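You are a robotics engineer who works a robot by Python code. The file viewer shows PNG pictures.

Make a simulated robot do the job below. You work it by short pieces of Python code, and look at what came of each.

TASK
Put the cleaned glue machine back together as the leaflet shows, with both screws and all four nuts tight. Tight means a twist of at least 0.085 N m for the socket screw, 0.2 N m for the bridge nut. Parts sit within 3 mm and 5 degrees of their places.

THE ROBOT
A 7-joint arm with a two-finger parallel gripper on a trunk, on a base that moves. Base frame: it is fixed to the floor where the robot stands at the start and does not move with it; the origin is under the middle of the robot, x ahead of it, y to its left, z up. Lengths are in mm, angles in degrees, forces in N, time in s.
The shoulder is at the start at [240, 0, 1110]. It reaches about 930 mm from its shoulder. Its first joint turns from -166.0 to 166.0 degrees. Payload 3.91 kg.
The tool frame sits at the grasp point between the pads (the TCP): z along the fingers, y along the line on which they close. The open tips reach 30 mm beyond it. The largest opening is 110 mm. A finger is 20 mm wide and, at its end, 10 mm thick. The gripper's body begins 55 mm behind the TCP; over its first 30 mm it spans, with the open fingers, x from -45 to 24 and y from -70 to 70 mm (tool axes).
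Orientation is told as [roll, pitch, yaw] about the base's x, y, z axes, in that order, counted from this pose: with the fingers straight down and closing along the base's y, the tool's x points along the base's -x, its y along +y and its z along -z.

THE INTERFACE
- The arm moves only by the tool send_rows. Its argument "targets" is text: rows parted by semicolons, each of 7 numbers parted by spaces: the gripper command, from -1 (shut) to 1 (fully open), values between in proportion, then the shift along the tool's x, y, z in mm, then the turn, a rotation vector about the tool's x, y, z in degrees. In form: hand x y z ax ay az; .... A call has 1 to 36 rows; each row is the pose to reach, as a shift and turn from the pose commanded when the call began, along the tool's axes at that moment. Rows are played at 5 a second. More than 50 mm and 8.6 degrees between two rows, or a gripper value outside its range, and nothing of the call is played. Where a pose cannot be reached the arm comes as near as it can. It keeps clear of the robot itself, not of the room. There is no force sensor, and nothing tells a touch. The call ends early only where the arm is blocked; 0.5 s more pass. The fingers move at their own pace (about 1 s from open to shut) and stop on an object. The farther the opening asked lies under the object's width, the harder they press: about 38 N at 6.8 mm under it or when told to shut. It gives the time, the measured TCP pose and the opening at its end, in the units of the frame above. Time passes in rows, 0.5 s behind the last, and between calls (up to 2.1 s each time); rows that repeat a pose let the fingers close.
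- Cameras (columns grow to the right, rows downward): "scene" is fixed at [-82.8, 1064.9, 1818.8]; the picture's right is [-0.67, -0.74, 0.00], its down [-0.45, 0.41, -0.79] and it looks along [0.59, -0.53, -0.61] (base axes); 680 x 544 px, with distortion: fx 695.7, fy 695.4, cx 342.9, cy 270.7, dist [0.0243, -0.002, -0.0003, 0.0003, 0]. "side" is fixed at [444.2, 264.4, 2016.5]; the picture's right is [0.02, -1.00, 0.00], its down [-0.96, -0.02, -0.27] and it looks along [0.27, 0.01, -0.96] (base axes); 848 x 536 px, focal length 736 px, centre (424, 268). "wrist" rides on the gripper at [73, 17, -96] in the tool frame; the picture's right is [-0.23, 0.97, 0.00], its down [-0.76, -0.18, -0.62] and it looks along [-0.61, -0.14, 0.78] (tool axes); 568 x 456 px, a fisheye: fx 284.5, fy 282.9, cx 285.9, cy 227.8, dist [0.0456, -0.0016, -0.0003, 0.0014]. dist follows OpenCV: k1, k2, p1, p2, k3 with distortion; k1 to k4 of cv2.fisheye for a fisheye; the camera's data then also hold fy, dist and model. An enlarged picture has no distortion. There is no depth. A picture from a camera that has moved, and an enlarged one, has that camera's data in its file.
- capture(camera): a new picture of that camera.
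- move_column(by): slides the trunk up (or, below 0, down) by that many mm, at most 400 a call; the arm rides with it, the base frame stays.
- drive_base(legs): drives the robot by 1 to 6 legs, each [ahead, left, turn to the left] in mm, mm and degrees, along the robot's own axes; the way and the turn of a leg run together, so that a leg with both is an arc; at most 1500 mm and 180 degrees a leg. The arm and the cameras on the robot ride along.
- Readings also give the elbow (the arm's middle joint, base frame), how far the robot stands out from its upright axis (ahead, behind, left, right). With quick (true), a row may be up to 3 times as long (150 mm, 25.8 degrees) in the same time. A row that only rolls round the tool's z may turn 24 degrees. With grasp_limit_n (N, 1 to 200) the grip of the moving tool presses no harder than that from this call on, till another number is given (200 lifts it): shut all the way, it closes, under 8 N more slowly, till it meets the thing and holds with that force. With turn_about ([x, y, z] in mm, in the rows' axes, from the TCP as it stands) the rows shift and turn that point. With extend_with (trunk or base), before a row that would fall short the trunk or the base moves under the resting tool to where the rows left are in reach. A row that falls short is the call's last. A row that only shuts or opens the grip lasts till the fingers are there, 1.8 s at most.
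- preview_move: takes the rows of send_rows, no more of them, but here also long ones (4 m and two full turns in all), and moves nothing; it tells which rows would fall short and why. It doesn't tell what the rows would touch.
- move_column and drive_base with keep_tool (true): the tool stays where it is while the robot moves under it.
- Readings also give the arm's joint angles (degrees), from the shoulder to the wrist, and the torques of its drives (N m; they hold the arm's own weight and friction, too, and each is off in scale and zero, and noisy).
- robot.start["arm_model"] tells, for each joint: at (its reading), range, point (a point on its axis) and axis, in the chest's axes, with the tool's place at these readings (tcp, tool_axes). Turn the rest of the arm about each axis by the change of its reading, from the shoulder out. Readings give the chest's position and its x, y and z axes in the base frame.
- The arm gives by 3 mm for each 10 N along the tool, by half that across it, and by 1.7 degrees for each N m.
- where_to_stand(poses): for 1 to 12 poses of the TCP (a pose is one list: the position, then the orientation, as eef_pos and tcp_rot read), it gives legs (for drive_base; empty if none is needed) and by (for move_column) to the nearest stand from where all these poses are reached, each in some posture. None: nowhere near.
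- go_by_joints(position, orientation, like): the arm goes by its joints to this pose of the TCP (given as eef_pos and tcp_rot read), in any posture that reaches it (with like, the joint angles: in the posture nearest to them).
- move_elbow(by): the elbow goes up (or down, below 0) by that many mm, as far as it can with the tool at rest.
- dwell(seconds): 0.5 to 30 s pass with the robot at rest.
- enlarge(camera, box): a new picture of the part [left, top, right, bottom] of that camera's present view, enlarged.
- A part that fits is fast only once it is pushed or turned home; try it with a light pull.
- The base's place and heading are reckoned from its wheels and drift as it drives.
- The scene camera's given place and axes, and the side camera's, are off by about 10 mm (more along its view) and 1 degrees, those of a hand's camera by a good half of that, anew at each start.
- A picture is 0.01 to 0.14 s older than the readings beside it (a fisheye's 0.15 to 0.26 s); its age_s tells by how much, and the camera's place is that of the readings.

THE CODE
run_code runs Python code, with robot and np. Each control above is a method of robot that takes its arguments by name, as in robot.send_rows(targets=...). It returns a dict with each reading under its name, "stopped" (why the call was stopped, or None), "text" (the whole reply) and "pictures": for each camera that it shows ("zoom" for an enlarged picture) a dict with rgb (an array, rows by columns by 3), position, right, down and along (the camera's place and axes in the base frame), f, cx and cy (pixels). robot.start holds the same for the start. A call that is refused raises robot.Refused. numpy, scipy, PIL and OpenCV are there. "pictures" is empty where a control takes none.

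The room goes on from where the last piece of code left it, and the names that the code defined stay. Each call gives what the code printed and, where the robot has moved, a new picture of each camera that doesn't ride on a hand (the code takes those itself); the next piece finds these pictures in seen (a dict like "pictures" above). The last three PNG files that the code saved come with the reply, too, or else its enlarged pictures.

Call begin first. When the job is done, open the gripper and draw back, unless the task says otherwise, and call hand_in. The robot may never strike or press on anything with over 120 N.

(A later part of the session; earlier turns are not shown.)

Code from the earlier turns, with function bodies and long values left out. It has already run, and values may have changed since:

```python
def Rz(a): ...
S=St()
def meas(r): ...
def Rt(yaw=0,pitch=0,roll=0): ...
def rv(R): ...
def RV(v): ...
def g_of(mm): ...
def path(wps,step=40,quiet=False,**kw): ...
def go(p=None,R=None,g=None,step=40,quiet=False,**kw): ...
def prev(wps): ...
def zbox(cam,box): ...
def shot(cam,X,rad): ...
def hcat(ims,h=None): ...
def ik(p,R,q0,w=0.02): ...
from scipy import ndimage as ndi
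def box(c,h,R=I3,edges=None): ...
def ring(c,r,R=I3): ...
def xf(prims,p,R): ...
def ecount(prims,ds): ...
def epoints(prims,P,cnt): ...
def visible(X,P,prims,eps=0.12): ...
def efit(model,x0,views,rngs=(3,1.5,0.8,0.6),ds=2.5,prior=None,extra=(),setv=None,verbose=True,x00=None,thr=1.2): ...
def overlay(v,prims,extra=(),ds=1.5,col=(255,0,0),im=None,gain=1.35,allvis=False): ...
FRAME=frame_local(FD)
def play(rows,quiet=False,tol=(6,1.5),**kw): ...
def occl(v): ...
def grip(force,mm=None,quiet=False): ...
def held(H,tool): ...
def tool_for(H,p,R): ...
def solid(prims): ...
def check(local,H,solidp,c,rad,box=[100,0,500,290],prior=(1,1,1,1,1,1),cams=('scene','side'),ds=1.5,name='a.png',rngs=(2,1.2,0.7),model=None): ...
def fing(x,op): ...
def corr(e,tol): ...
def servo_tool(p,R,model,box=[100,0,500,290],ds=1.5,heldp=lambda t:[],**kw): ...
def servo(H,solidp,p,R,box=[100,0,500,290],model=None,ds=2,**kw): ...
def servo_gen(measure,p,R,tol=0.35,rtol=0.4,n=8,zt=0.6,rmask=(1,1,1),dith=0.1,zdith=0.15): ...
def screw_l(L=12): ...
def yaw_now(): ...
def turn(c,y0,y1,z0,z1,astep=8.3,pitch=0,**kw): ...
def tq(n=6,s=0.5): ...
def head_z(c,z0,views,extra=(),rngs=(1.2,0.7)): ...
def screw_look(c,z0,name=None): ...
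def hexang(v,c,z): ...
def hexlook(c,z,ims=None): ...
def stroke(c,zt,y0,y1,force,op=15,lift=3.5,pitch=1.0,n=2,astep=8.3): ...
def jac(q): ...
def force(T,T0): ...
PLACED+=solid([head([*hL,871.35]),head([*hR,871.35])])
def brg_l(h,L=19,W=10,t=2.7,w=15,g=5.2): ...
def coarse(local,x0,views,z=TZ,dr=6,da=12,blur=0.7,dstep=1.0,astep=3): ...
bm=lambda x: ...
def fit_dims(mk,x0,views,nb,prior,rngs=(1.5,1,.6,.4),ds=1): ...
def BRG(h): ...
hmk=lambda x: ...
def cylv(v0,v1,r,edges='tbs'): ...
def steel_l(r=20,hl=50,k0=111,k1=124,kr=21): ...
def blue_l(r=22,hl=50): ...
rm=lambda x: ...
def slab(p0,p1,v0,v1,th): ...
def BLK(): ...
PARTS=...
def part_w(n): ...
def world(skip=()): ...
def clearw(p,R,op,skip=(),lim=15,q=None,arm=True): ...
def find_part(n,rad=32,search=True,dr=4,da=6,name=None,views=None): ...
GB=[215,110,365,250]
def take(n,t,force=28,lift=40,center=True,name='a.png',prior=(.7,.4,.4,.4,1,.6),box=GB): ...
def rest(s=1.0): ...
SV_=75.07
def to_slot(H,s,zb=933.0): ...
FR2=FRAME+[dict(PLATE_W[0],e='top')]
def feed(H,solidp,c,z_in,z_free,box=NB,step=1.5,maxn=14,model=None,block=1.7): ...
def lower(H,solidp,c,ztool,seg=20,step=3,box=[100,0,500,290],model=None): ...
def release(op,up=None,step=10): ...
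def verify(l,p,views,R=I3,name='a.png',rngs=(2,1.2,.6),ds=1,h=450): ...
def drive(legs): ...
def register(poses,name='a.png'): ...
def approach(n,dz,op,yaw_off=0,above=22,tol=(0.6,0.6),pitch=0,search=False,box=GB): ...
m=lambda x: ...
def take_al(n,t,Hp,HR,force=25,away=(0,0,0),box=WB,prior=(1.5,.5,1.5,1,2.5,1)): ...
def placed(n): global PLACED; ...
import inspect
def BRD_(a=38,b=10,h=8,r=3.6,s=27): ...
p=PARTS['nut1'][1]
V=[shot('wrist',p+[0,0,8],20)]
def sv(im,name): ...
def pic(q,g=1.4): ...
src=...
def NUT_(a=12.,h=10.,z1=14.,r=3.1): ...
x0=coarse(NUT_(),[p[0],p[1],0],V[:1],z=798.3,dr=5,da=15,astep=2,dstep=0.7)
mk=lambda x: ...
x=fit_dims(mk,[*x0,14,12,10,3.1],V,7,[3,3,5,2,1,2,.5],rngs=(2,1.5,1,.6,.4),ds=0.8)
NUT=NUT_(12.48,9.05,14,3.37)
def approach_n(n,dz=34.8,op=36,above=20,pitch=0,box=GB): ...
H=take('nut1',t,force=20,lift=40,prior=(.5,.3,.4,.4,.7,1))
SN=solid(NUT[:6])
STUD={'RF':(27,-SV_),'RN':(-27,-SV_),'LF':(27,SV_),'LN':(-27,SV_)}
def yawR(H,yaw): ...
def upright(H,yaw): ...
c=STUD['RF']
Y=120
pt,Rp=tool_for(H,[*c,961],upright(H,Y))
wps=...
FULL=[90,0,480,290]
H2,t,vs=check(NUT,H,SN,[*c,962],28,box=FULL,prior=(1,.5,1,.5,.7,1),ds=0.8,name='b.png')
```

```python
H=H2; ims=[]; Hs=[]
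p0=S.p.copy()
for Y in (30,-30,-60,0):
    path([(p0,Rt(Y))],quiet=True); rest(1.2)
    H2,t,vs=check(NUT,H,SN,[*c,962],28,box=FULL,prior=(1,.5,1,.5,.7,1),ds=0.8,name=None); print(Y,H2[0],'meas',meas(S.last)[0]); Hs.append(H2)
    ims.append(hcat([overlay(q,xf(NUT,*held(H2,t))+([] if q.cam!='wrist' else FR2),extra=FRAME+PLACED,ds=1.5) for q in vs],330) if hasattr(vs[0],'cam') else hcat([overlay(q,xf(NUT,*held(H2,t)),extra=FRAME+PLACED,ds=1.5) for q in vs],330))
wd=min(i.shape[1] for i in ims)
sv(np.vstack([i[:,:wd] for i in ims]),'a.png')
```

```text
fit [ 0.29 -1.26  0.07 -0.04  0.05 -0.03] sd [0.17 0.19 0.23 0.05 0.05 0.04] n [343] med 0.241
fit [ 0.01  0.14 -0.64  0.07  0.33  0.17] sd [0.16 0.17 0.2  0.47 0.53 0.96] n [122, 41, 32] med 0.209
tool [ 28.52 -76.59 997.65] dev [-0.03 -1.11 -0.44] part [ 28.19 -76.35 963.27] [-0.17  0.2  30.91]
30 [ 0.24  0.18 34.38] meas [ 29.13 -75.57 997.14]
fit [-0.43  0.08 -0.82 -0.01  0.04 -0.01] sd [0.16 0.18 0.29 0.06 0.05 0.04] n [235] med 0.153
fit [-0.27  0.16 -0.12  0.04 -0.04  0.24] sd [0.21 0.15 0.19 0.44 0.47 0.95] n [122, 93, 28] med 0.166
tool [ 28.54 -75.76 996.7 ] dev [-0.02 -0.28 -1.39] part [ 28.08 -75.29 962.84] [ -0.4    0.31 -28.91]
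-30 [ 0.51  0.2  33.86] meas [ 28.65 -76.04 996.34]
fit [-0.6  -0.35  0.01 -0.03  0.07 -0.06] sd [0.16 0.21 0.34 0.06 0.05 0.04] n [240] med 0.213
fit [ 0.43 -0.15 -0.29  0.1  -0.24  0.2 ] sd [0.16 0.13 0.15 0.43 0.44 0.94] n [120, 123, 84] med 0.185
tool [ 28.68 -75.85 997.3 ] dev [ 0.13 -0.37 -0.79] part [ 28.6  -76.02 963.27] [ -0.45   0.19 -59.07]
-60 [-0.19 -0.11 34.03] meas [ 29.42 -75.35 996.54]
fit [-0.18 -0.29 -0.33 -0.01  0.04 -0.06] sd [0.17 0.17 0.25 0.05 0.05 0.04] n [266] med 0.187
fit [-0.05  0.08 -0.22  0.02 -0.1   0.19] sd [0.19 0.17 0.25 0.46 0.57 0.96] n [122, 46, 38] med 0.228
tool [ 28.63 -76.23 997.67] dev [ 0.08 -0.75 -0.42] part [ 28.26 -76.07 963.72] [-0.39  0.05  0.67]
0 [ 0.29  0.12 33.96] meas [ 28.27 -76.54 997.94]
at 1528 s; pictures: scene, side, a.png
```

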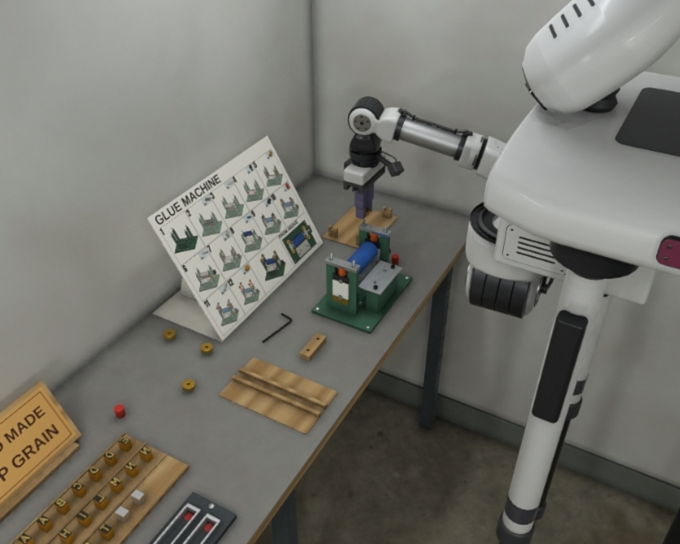

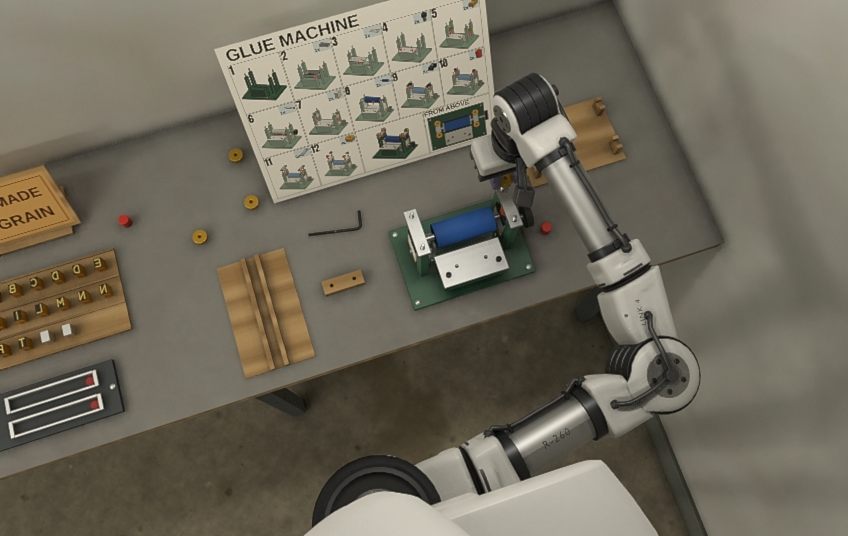

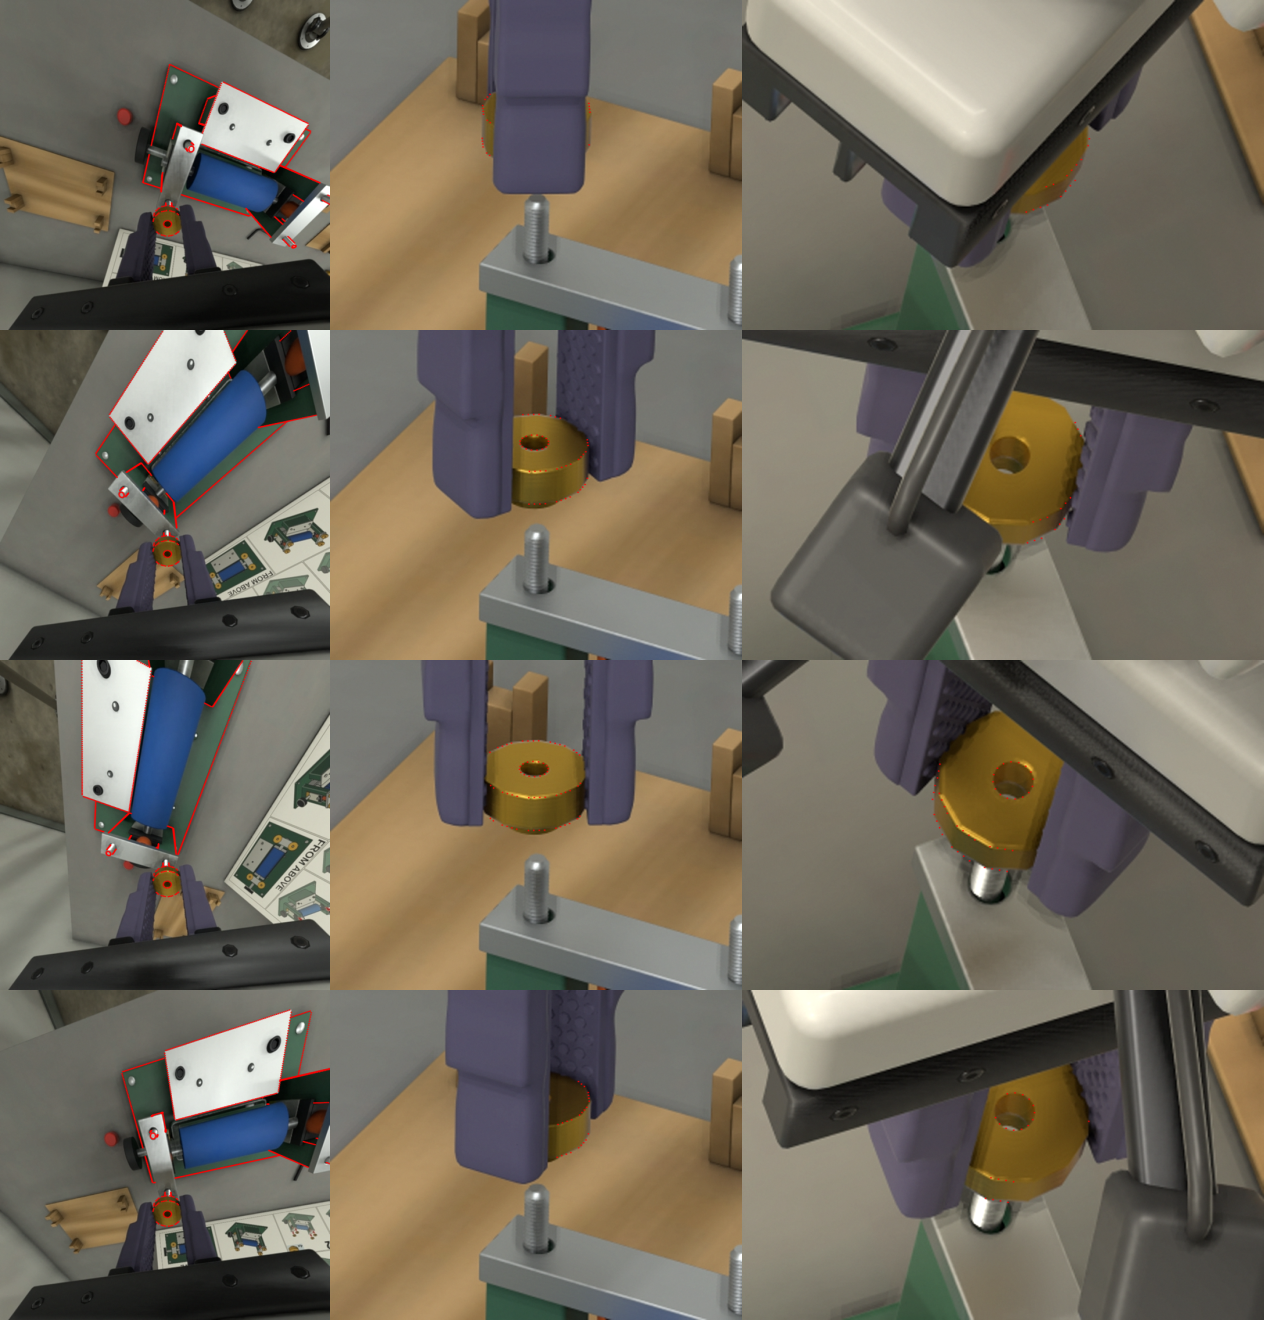

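```python
H=(np.array([0.25,0.1,34.0]),Hs[3][1])
def nutfix(p0,R0_,name=None,cams=('scene','side'),prior=(2,2,2,.6,.6,3),rngs=(2,1.2,.7),verbose=False,tool=None):
    tool=tool or meas(S.last); vs=[shot(cn,np.array(p0)+[0,0,5],24) for cn in cams]
    for q in vs: q.tool=tool
    m=lambda x:xf(NUT,np.array(p0)+x[:3],RV(x[3:])@R0_)
    x=efit(m,np.zeros(6),vs,rngs=rngs,ds=0.8,prior=prior,extra=FRAME+PLACED,verbose=verbose)
    if name: sv(hcat([overlay(q,m(x),extra=FRAME+PLACED,ds=1,gain=1.4) for q in vs],500),name)
    return np.array(p0)+x[:3],RV(x[3:])@R0_,vs
def m_nut():
    t=meas(S.last); p,R,vs=nutfix(*held(H,t)); Rh=held(H,t)[1]
    return (p-t[1]@H[0],t[1]),(p,Rh),vs
go(S.p+[-1.2,0.9,-5],Rt(-45),quiet=True)
t,vs=servo_gen(m_nut,[*c,956.5],upright(H,-45),tol=0.3,rtol=0.45,zt=1.0,rmask=(1,1,0))
T0=tq(3); print(T0)
z0=S.p[2]; base=None
for i in range(10):
    go(S.p+[0,0,-1.3],step=0.7,quiet=True); rest(1.0); t,(ph,Rh),vs=m_nut(); d=ph-S.p
    base=base if base is not None else d[2]
    print(i,'nut',ph-[*c,0],'lag',round(d[2]-base,2),'meas dev',meas(S.last)[0]-S.p,S.last['joint torques'])
    if d[2]-base>1.5: break
nutfix(ph,Rh,'a.png');
```

```text
err [-0.2  -0.98 -1.36] [ 0.18 -0.33  0.  ]
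  err [ 0.1   0.48 -0.12] [ 0.1   0.16 -0.  ]
  err [ 0.09  0.48 -0.11] [ 0.1   0.16 -0.  ]
  err [ 0.09  0.49 -0.1 ] [ 0.1   0.16 -0.  ]
  err [ 0.09  0.48 -0.09] [ 0.1   0.16 -0.  ]
  err [ 0.1   0.48 -0.1 ] [ 0.1   0.16 -0.  ]
  err [ 0.09  0.42 -0.01] [ 0.18 -0.19 -0.  ]
[ 0.06 16.33  8.55  1.15  0.03 -0.14  0.  ]
0 nut [  0.79   0.11 955.38] lag 0.0 meas dev [ 0.51  0.63 -1.85] [0.18, 16.27, 8.33, 1.19, 0.0, -0.14, -0.01]
1 nut [  0.01  -0.4  954.15] lag 0.07 meas dev [ 0.47  0.22 -2.05] [0.1, 16.31, 8.48, 0.76, 0.03, -0.16, -0.02]
2 nut [  0.07  -0.42 952.95] lag 0.17 meas dev [ 0.43 -0.82 -1.15] [0.31, 16.12, 8.61, 1.24, 0.02, -0.14, -0.01]
3 nut [ -0.35   0.38 951.42] lag -0.05 meas dev [-0.54  0.04  0.45] [0.25, 16.12, 8.94, 1.18, 0.06, -0.15, -0.01]
4 nut [ -0.14   0.42 949.31] lag -0.87 meas dev [ 0.82 -0.32 -2.25] [0.08, 16.37, 8.89, 0.26, 0.07, -0.21, -0.02]
5 nut [  0.01   0.31 948.14] lag -0.73 meas dev [-0.04 -0.34 -3.15] [0.25, 16.01, 8.78, 0.79, 0.03, -0.16, -0.01]
6 nut [  0.49  -0.44 947.14] lag -0.43 meas dev [ 1.41 -0.74 -1.45] [0.04, 16.39, 8.97, 0.77, 0.06, -0.17, -0.01]
7 nut [  0.52  -0.5  945.96] lag -0.32 meas dev [ 1.32 -0.39 -1.65] [-0.18, 16.14, 8.67, 0.91, -0.04, -0.13, 0.02]
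8 nut [  0.08  -0.44 944.67] lag -0.31 meas dev [-0.74 -1.16 -1.25] [0.4, 16.21, 8.96, 0.69, -0.01, -0.14, 0.01]
9 nut [  0.08  -0.43 943.6 ] lag -0.08 meas dev [-0.39 -0.75 -0.45] [-0.26, 16.04, 8.73, 0.74, 0.03, -0.13, 0.02]
at 1558 s; pictures: scene, side, a.png
```

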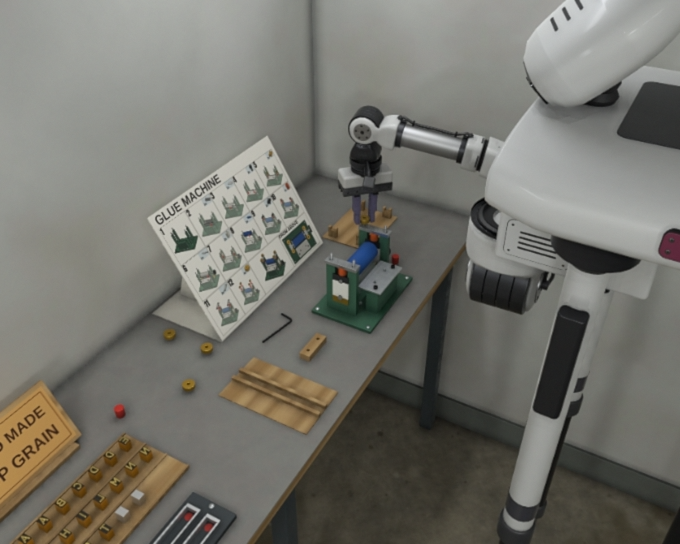

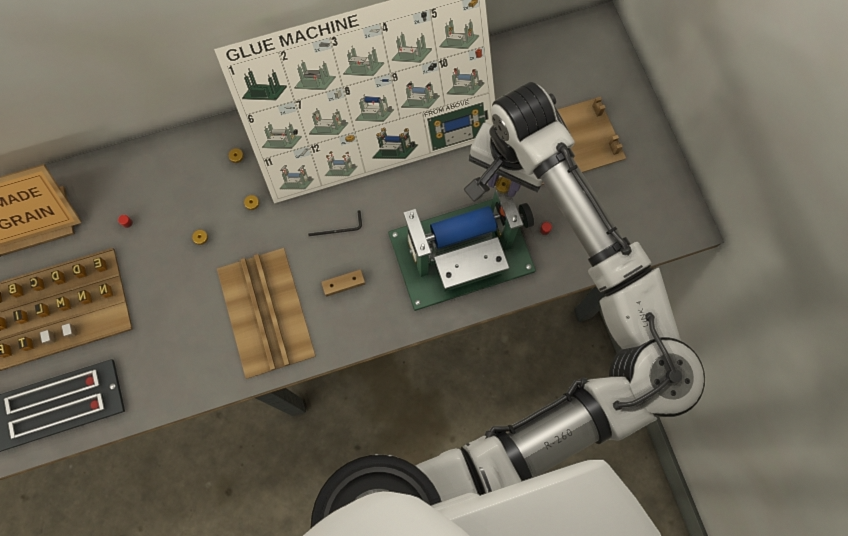

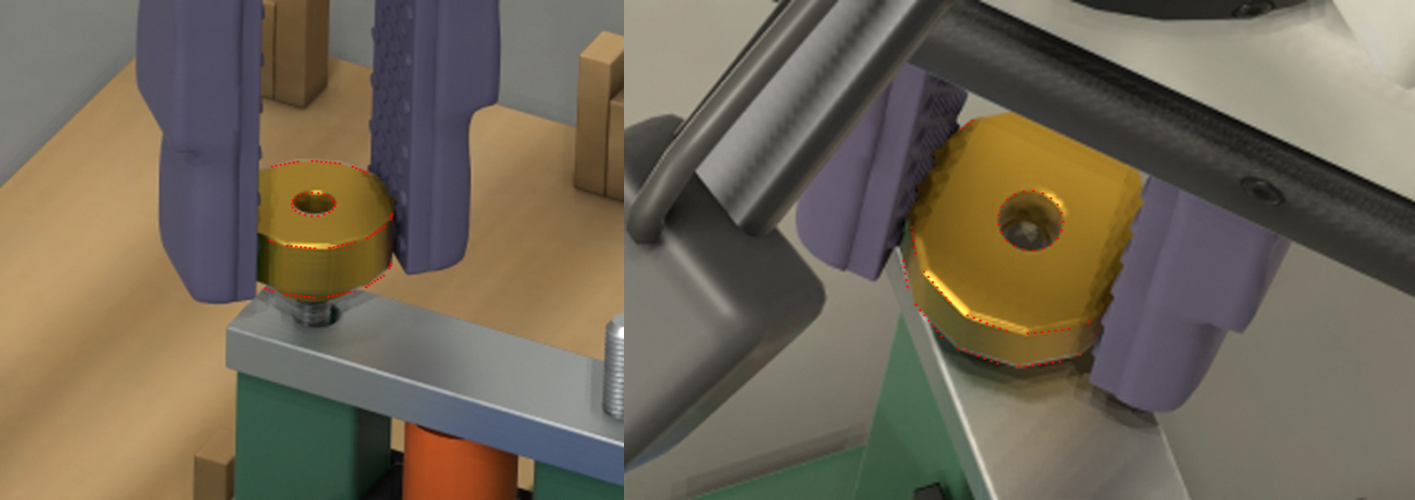

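```python
base+=-0.3
for i in range(8):
    go(S.p+[0,0,-1.0],step=0.7,quiet=True); rest(1.0); t,(ph,Rh),vs=m_nut(); d=ph-S.p
    print(i,'nut',ph-[*c,0],'lag',round(d[2]-base,2),'meas dev',meas(S.last)[0]-S.p,S.last['joint torques'])
    if d[2]-base>1.3: break
nutfix(ph,Rh,'a.png'); print(S.p, base)
```

```text
0 nut [  0.07  -0.38 942.55] lag 0.17 meas dev [-0.31  0.39 -0.15] [0.3, 16.16, 8.87, 0.81, 0.01, -0.13, 0.03]
1 nut [ -0.05  -0.24 940.93] lag -0.45 meas dev [-0.1   0.1  -0.25] [-0.15, 15.64, 8.99, 0.88, 0.12, -0.15, 0.01]
2 nut [ -0.04  -0.22 940.9 ] lag 0.52 meas dev [-0.22  0.04  0.75] [-0.08, 15.22, 7.65, 1.04, 0.06, -0.23, -0.01]
3 nut [ -0.05  -0.22 940.93] lag 1.55 meas dev [-0.22  0.04  1.75] [0.22, 14.54, 7.18, 0.73, 0.15, -0.16, 0.02]
[ 27.59 -74.89 974.59] -35.21484073434094
at 1564 s; pictures: scene, side, a.png
```

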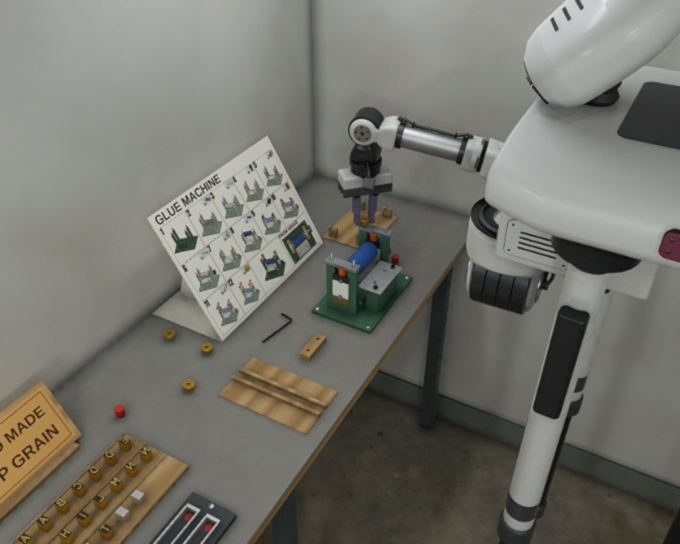

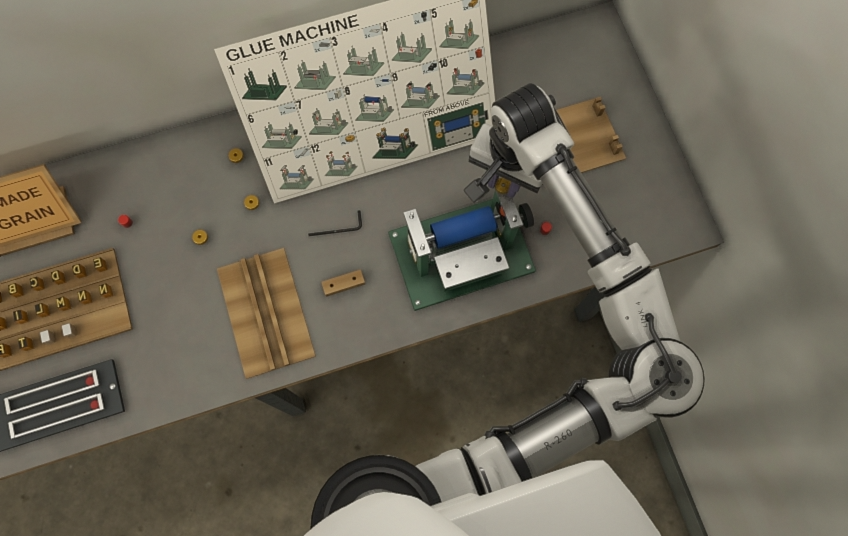

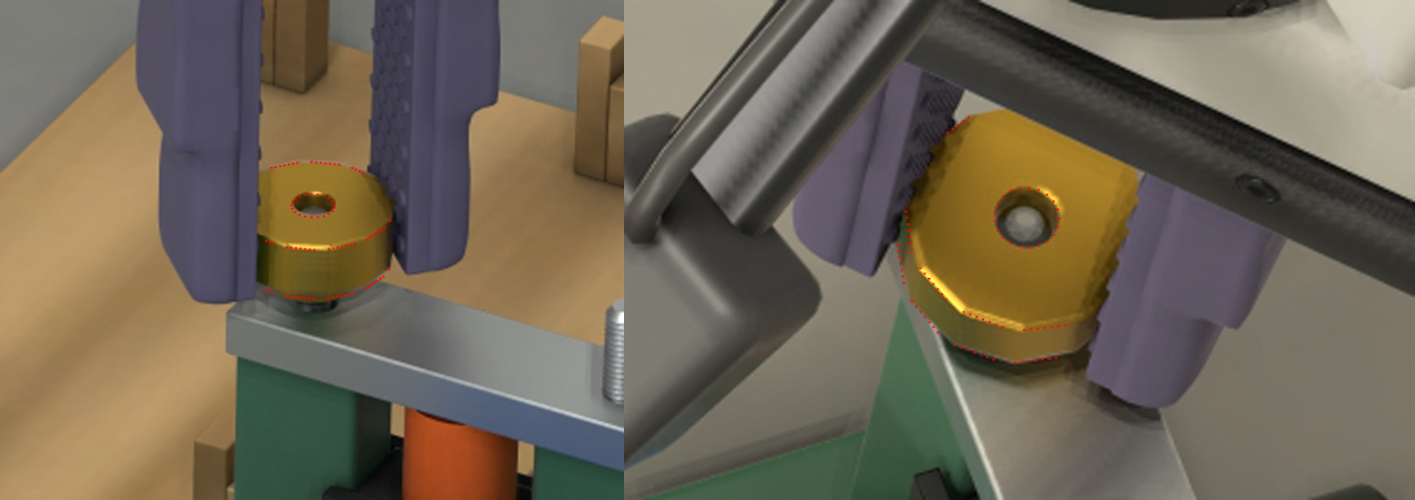

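```python
NS=dict(c=c,cc=S.p[:2].copy(),off=-base,z=ph[2],yaw=-45.)   # off: cmd tool z - nut z
def roll(y1,astep=20):
    y0=S.yaw; n=max(1,int(np.ceil(abs(y1-y0)/astep)))
    play([(S.g,S.p.copy(),Rt(y0+(y1-y0)*i/n)) for i in range(1,n+1)],quiet=True); S.yaw=y1
def nopen(op=36):
    path([(None,None,g_of(op)),(None,)],quiet=True); rest(0.5)
def nmeas(name=None,Y=-45):
    roll(Y); rest(1.0)
    best=None
    vs=[shot(cn,np.array([*NS['c'],NS['z']+5]),24) for cn in ('scene','side')]
    for q in vs: q.tool=meas(S.last)
    p0=np.array([*NS['c'],NS['z']]); m=lambda x:xf(NUT,p0+x[:3],Rz(x[3]))
    x=efit(m,[0,0,0,NS['yaw']],vs,rngs=(1.5,1,.6),ds=0.8,prior=[1,1,2,.01],extra=FRAME+PLACED,verbose=False)
    sc=[]
    for a in np.arange(-15,15,1.0):
        pr=m(np.r_[x[:3],NS['yaw']+a]); s=0
        for v in vs:
            X,T=epoints(pr[:6],v.pose()[0],ecount(pr[:6],0.4)); ok=visible(X,v.pose()[0],pr+PLACED+occl(v)); X=X[ok];T=T[ok]
            uv=v.proj(X); tt=v.proj(X+0.1*T)-uv; nn=np.c_[-tt[:,1],tt[:,0]]; nn/=np.linalg.norm(nn,axis=1)[:,None]+1e-9
            if not hasattr(v,'gg'): v.gg=[np.gradient(ndi.gaussian_filter(v.rgb[...,k].astype(float),2.0)) for k in range(3)]
            e=sum((ndi.map_coordinates(g[1],uv.T[::-1],order=1)*nn[:,0]+ndi.map_coordinates(g[0],uv.T[::-1],order=1)*nn[:,1])**2 for g in v.gg)
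            s+=np.mean(e**.25) if len(e) else 0
        sc.append(s)
    a=np.arange(-15,15,1.0)[int(np.argmax(sc))]; x[3]=NS['yaw']+a
    print('  nut',x[:2],'z',round(p0[2]+x[2],2),'yaw off',a,'contrast',round((max(sc)-min(sc))/np.mean(sc),3))
    NS['z']=p0[2]+x[2]; NS['x']=x
    if name: sv(hcat([overlay(q,m(x),extra=FRAME+PLACED,ds=1,gain=1.4) for q in vs],500),name)
    return a,vs
def nstroke(y0,y1,force,press=0.0,astep=8.3,n=1,pitch=1.0):
    zt=NS['z']+NS['off']; cc=NS['cc']
    roll(y0); path([([cc[0],cc[1],zt],None,None,2),(None,),(None,)],quiet=True)
    grip(7,quiet=True); grip(force,quiet=True); rest(0.5); op0=S.last['opening']
    r=turn(cc,y0,y1,zt-press,zt-press-pitch*(y0-y1)/360,astep=astep); S.yaw=y1; t7=[r['joint torques'][6]]
    for i in range(n): t7.append(rest(0.5)['joint torques'][6])
    print('stroke',y0,y1,'F',force,'op',op0,S.last['opening'],'t7',t7,'drot',rv(meas(S.last)[1]@S.R.T),'tq',S.last['joint torques'][:6])
    NS['yaw']=y1; return t7
turn(NS['cc'],-45,-135,S.p[2]+0.3,S.p[2]+0.1); S.yaw=-135; NS['yaw']=-135; print(S.last['joint angles'],S.last['joint torques'])
nopen(); nmeas()
nstroke(165,-135,20,press=1.0); nopen(); nmeas('a.png');
```

```text
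[87.3, 83.9, -81.6, 101.0, 85.6, -99.2, 147.9] [-0.39, 14.54, 7.55, 1.01, 0.04, -0.18, 0.1]
  nut [-0.07 -0.17] z 940.76 yaw off 11.0 contrast 0.066
stroke 165 -135 F 20 op 24.7 24.7 t7 [0.02, -0.01] drot [ 0.07 -0.07 -0.13] tq [1.58, 16.04, 7.8, 0.65, -0.1, -0.75]
  nut [-0.14 -0.12] z 940.18 yaw off 8.0 contrast 0.077
at 1589 s; pictures: scene, side, a.png
```

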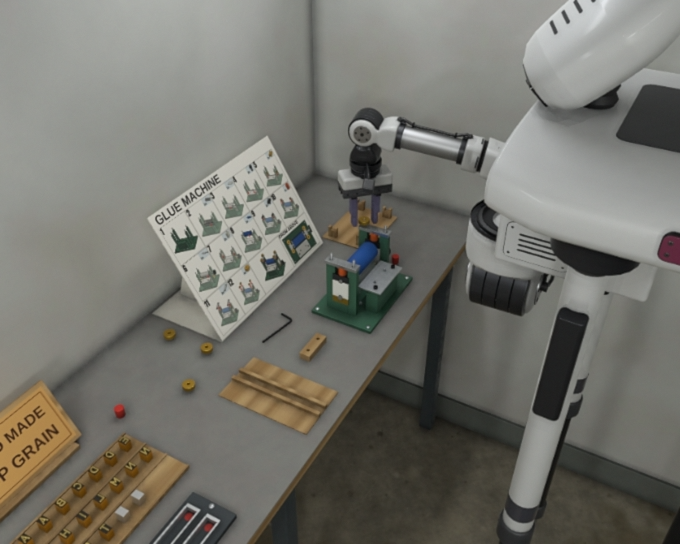

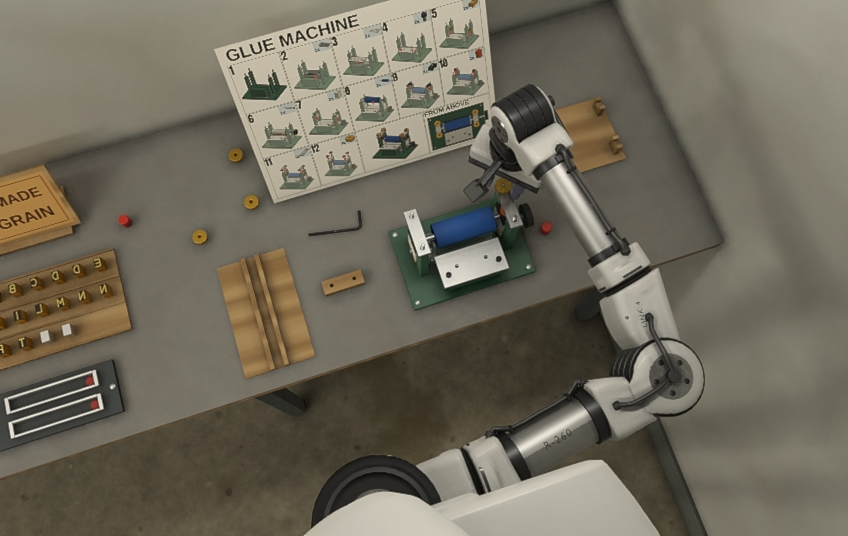

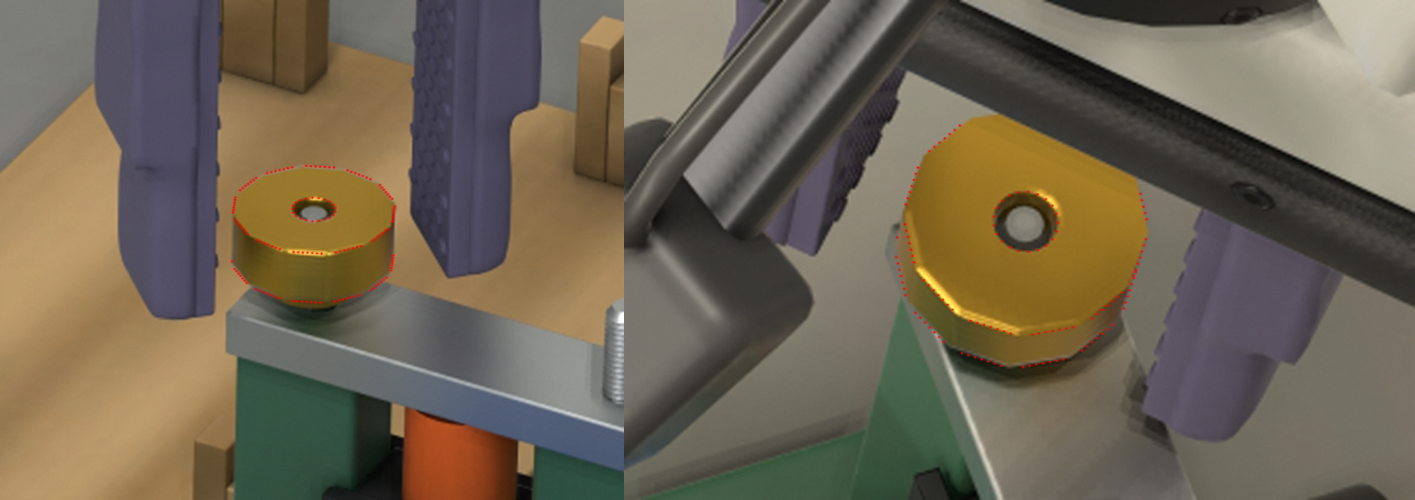

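```python
a=8
for i in range(3):
    NS['yaw']+=a; y0=NS['yaw']+30*np.floor((170-NS['yaw'])/30)
    nstroke(y0,y0-300 if y0-300>-150 else y0-270,20,press=0.4); nopen(); a,vs=nmeas('a.png')
```

```text
stroke 143.0 -127.0 F 20 op 23.7 22.9 t7 [0.01, -0.07] drot [-0.08  0.06 -0.03] tq [0.39, 16.55, 8.45, 1.01, 0.02, -0.08]
  nut [-0.12 -0.11] z 939.4 yaw off -5.0 contrast 0.066
stroke 168.0 -132.0 F 20 op 24.6 24.6 t7 [0.02, -0.1] drot [-0.13 -0.15 -0.13] tq [0.41, 15.9, 8.55, 1.13, 0.11, -0.11]
  nut [-0.09 -0.11] z 938.67 yaw off 2.0 contrast 0.081
stroke 170.0 -130.0 F 20 op 24.4 23.1 t7 [0.02, 0.0] drot [ 0.36 -0.04 -0.23] tq [1.74, 16.74, 8.64, 0.86, -0.11, -0.72]
  nut [-0.12 -0.13] z 937.82 yaw off 6.0 contrast 0.1
at 1646 s; pictures: scene, side, a.png
```

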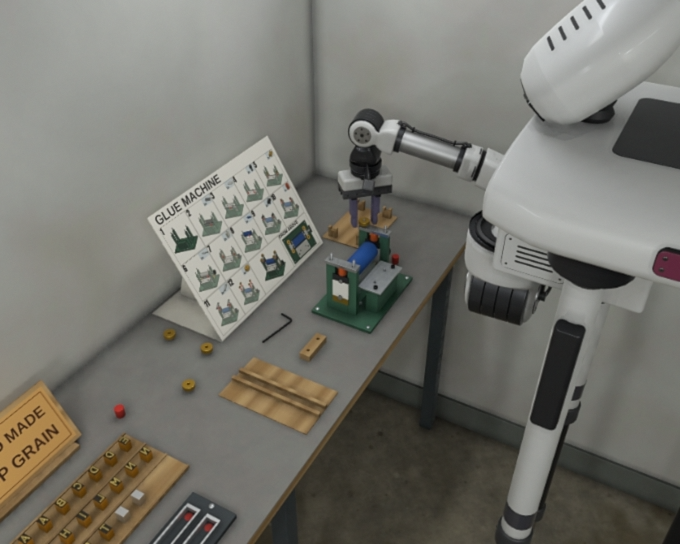

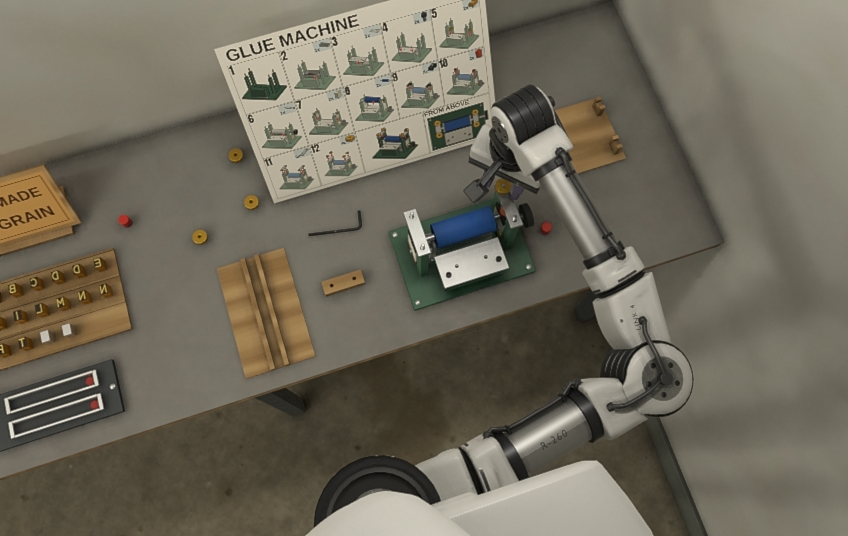

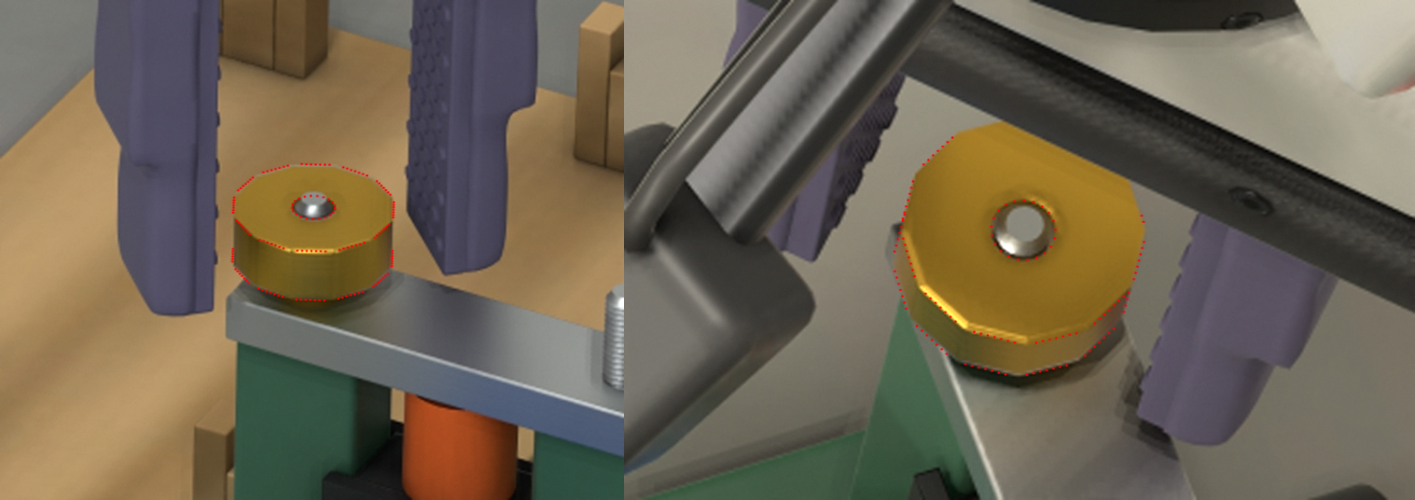

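```python
def ntight(y0,y1,seg=24.9,force=200,press=0.2,stop=None,astep=8.3):
    zt=NS['z']+NS['off']; cc=NS['cc']
    roll(y0); path([([cc[0],cc[1],zt],None,None,2),(None,),(None,)],quiet=True)
    grip(7,quiet=True); grip(force,quiet=True); rest(0.5); print('op',S.last['opening'],'t7',S.last['joint torques'][6])
    y=y0; T=[]
    while y>y1+1e-6:
        yn=max(y1,y-seg); r=turn(cc,y,yn,zt-press,zt-press,astep=astep); y=yn; S.yaw=y; T.append(r['joint torques'][6])
        print('  y',round(y),'t7',T[-1],'op',r['opening'],'lagz',rv(meas(r)[1]@S.R.T)[2].round(2),'q7',r['joint angles'][6])
        if stop and len(T)>=stop[1] and np.mean(np.abs(T[-stop[1]:]))>stop[0]: break
    NS['yaw']=y; return T
NS['yaw']+=a; y0=NS['yaw']+30*np.floor((170-NS['yaw'])/30)
T=ntight(y0,y0-280)
nopen(); a,vs=nmeas('a.png')
```

```text
op 22.9 t7 0.06
  y 121 t7 -0.03 op 22.9 lagz 0.17 q7 -108.3
  y 96 t7 0.02 op 22.9 lagz -0.23 q7 -83.3
  y 71 t7 -0.01 op 22.9 lagz -0.23 q7 -58.4
  y 46 t7 0.01 op 22.9 lagz -0.23 q7 -33.8
  y 21 t7 0.05 op 22.8 lagz -0.13 q7 -8.7
  y -3 t7 -0.02 op 22.8 lagz -0.13 q7 16.6
  y -28 t7 0.12 op 22.8 lagz -0.33 q7 41.4
  y -53 t7 0.12 op 22.8 lagz 0.07 q7 65.9
  y -78 t7 0.22 op 22.8 lagz 0.37 q7 90.6
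  y -103 t7 0.23 op 22.8 lagz 0.17 q7 115.7
  y -128 t7 0.28 op 22.8 lagz 0.27 q7 140.5
  y -134 t7 0.25 op 22.8 lagz 0.27 q7 146.4
  nut [-0.12 -0.16] z 937.19 yaw off 10.0 contrast 0.093
at 1670 s; pictures: scene, side, a.png
```

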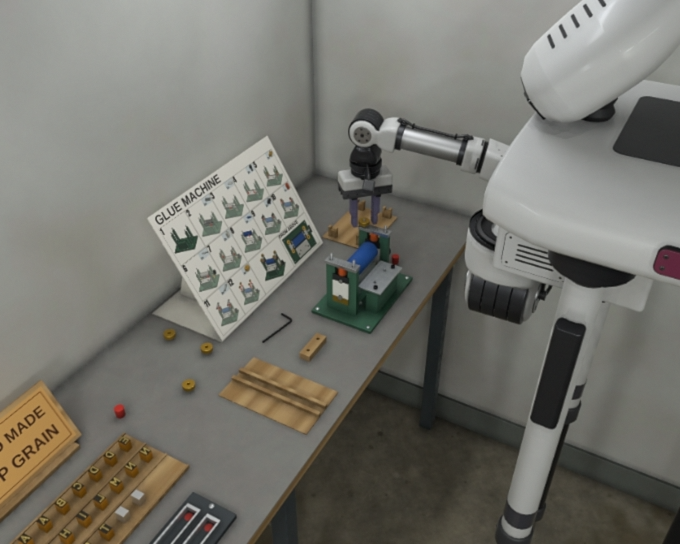

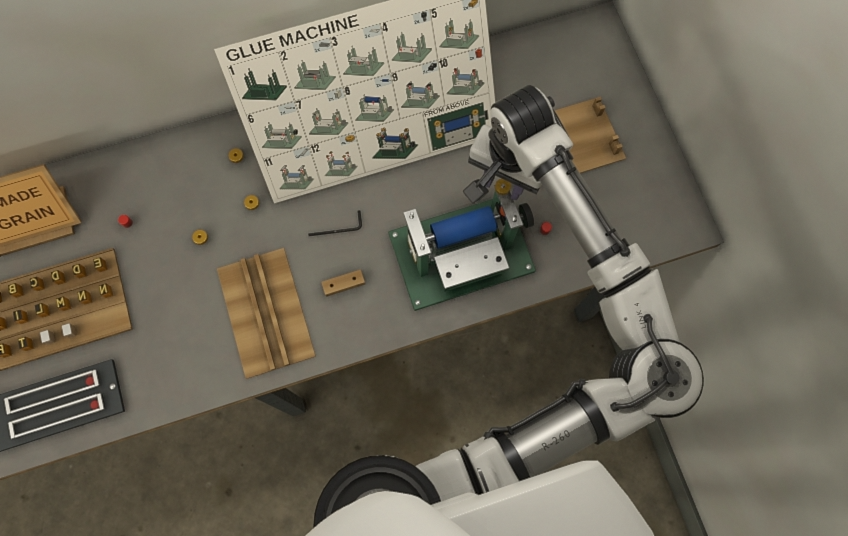

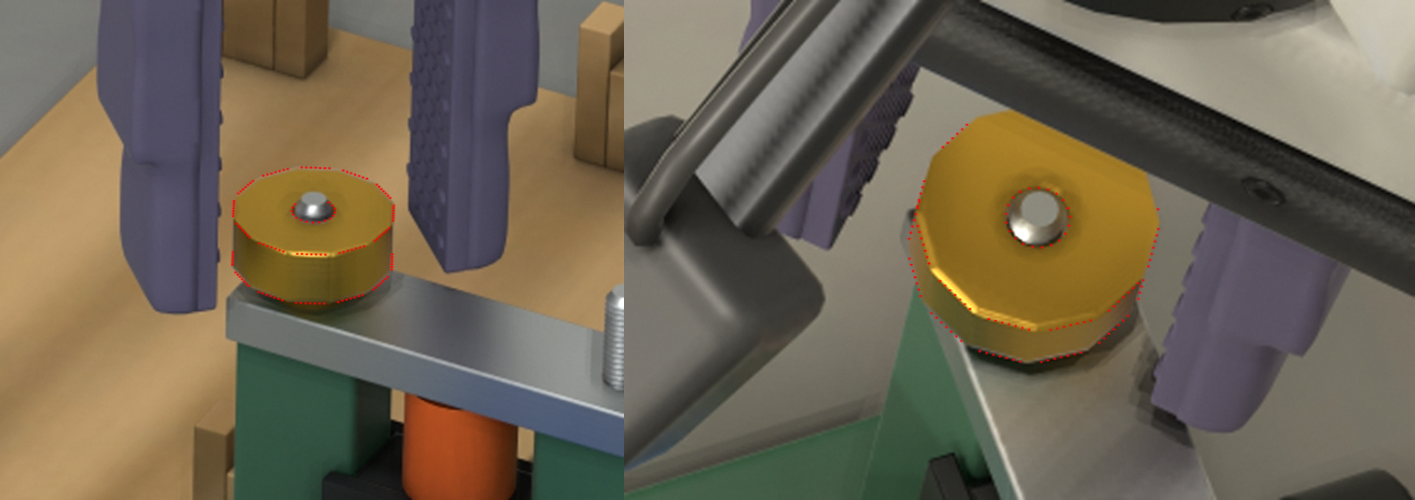

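```python
def nyaw(v,p0,y0):
    """nut yaw (mod 30, nearest y0) in one wrist view"""
    v.pose(); m=lambda x:xf(NUT,p0+x[:3],Rz(x[3]))
    x=efit(m,[0,0,0,y0],[v],rngs=(2,1.2,.7),ds=0.8,prior=[1,1,1,.01],verbose=False)
    gg=[np.gradient(ndi.gaussian_filter(v.rgb[...,k].astype(float),1.5)) for k in range(3)]
    A=np.arange(-15,15,1.0); sc=[]
    for a in A:
        pr=m(np.r_[x[:3],y0+a]); X,T=epoints(pr[:6],v.pose()[0],ecount(pr[:6],0.3)); ok=visible(X,v.pose()[0],pr+occl(v)); X=X[ok];T=T[ok]
        uv=v.proj(X); tt=v.proj(X+0.1*T)-uv; nn=np.c_[-tt[:,1],tt[:,0]]; nn/=np.linalg.norm(nn,axis=1)[:,None]+1e-9
        e=sum((ndi.map_coordinates(g[1],uv.T[::-1],order=1)*nn[:,0]+ndi.map_coordinates(g[0],uv.T[::-1],order=1)*nn[:,1])**2 for g in gg); sc.append(np.mean(e**.25))
    x[3]=y0+A[int(np.argmax(sc))]
    x=efit(m,x,[v],rngs=(.6,.4),ds=0.5,prior=[1,1,1,8],verbose=False)
    return x[3],overlay(v,m(x),ds=1.5,gain=1.5)
NBX=[250,140,325,225]
def nwatch(y0,segs,force=200,press=0.2):
    zt=NS['z']+NS['off']; cc=NS['cc']; p0=np.array([*NS['c'],NS['z']])
    roll(y0); path([([cc[0],cc[1],zt],None,None,2),(None,),(None,)],quiet=True); rest(0.8)
    ny,im=nyaw(zbox('wrist',NBX),p0,y0); ims=[im]; print('open: nut yaw',round(ny,1))
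    grip(7,quiet=True); grip(force,quiet=True); rest(0.5); y=y0; out=[]
    for s in segs:
        r=turn(cc,y,y-s,zt-press,zt-press); y-=s; S.yaw=y; t7=[r['joint torques'][6]]+[rest(0.5)['joint torques'][6] for i in range(2)]
        n2,im=nyaw(zbox('wrist',NBX),p0,ny-s/2); ims.append(im); print('  hand',round(y,1),'nut',round(n2,1),'moved',round(ny-n2,1),'of',s,'t7',t7,'op',S.last['opening']); out.append((ny-n2,t7)); ny=n2
    nopen(); rest(0.6); n2,im=nyaw(zbox('wrist',NBX),p0,ny); ims.append(im); print('open: nut yaw',round(n2,1)); NS['yaw']=n2
    sv(hcat(ims,300),'a.png'); return out
NS['yaw']+=a
out=nwatch(NS['yaw']+120,[12,12,12,12,12,12])
```

```text
open: nut yaw -5.5
  hand -16.0 nut -16.8 moved 11.3 of 12 t7 [0.36, 0.14, 0.09] op 23.9
  hand -28.0 nut -29.3 moved 12.5 of 12 t7 [0.37, 0.16, 0.16] op 23.9
  hand -40.0 nut -41.3 moved 12.0 of 12 t7 [0.36, 0.24, 0.17] op 23.9
  hand -52.0 nut -53.2 moved 11.9 of 12 t7 [0.48, 0.21, 0.19] op 23.9
  hand -64.0 nut -62.3 moved 9.2 of 12 t7 [0.37, 0.21, 0.16] op 23.6
  hand -76.0 nut -63.2 moved 0.9 of 12 t7 [0.25, 0.16, 0.18] op 24.2
open: nut yaw -63.3
at 1688 s; pictures: scene, side, a.png
```

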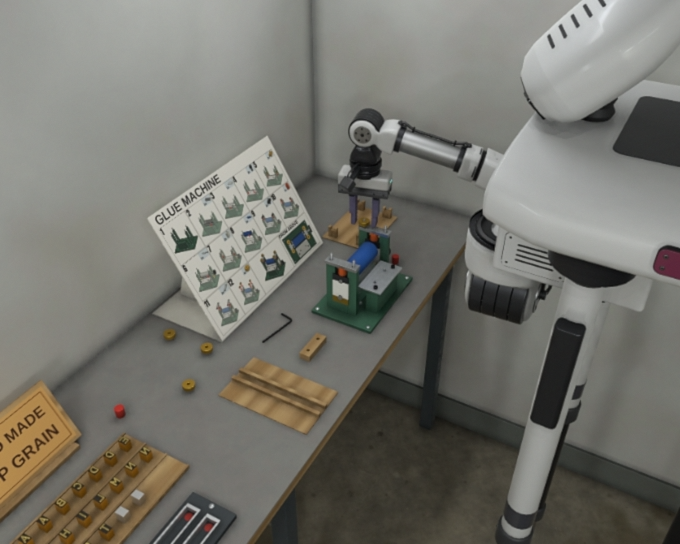

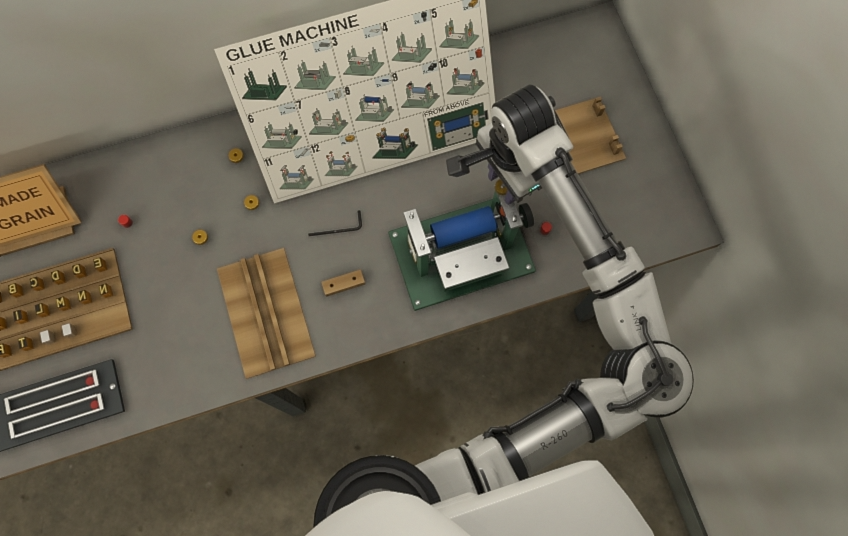

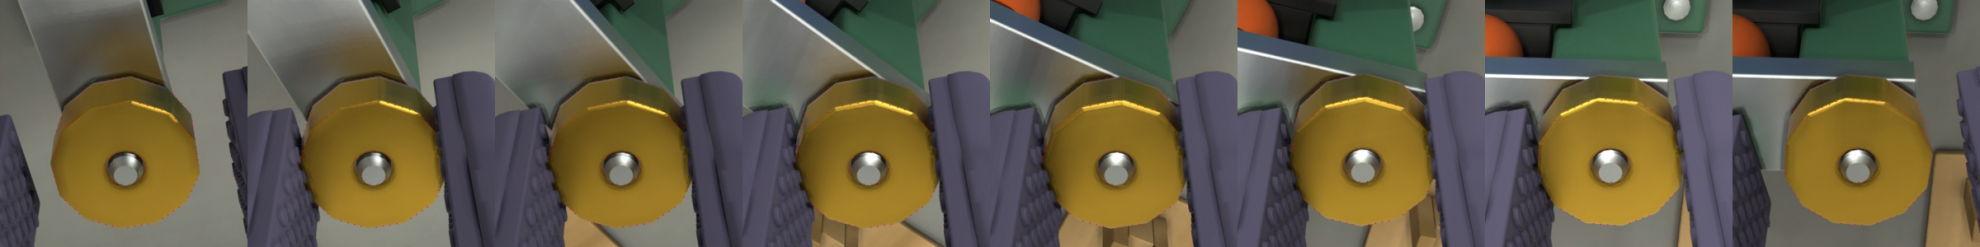

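```python
def nut_done(n):
    PARTS[n][1]=np.array([*NS['c'],NS['z']]); PARTS[n][2]=NS['yaw']; PARTS[n][0]=NUT[:6]; DONE[tuple(NS['c'])]=dict(NS); placed(n)
DONE={}
nut_done('nut1')
path([(S.p+[0,0,14],None,None,4),([S.p[0],S.p[1],1030],None,None,20)],quiet=True); roll(0)
l,p,y=PARTS['nut2']
wps=[([50,180,1030],Rt(10),g_of(36)),([110,390,1000],Rt(20)),([p[0],p[1],950],Rt(20)),([p[0],p[1],860],None,None,25)]
prev(wps); clearw(p+[0,0,34],Rt(20),36,['nut2'],lim=40,q=ik(p+[0,0,34],Rt(20),np.array([26,83,-98,90,80,-85,56.]))[0])
path(wps); rest(1.2)
def find_nut(n,ytool):
    l,p,y=PARTS[n]; v=shot('wrist',p+[0,0,8],22); v.pose()
    x0=coarse(NUT,[p[0],p[1],ytool],[v],z=798.3,dr=5,da=15,astep=2,dstep=0.7)
    x=efit(lambda x:xf(NUT,np.array([x[0],x[1],798.3]),Rz(x[2])),x0,[v],rngs=(1.5,1,.6),ds=.8,prior=[5,5,5])
    PARTS[n][1]=np.array([x[0],x[1],798.3]); PARTS[n][2]=x[2]; sv(overlay(v,part_w(n),ds=1,gain=1.4),'a.png')
find_nut('nut2',20)
```

```text
every row is in reach
clear {'tipA/table': 3.5, 'fingA/table': 34.0, 'tipB/table': 3.5, 'fingB/table': 34.0} [ 25  83 -96  88  83 -84  44]
t1696 cmd [150. 422. 860.] dev [ 0.48 -0.15  0.04] drot [-0.19 -0.07 -0.13] open 36.2 q [ 25  87 -97  88  87 -83  44] elb [ -37.  114. 1109.]
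fit [151.   423.01  14.43] sd [0.07 0.07 1.98] n [163] med 0.014
at 1697 s; pictures: scene, side, a.png
```

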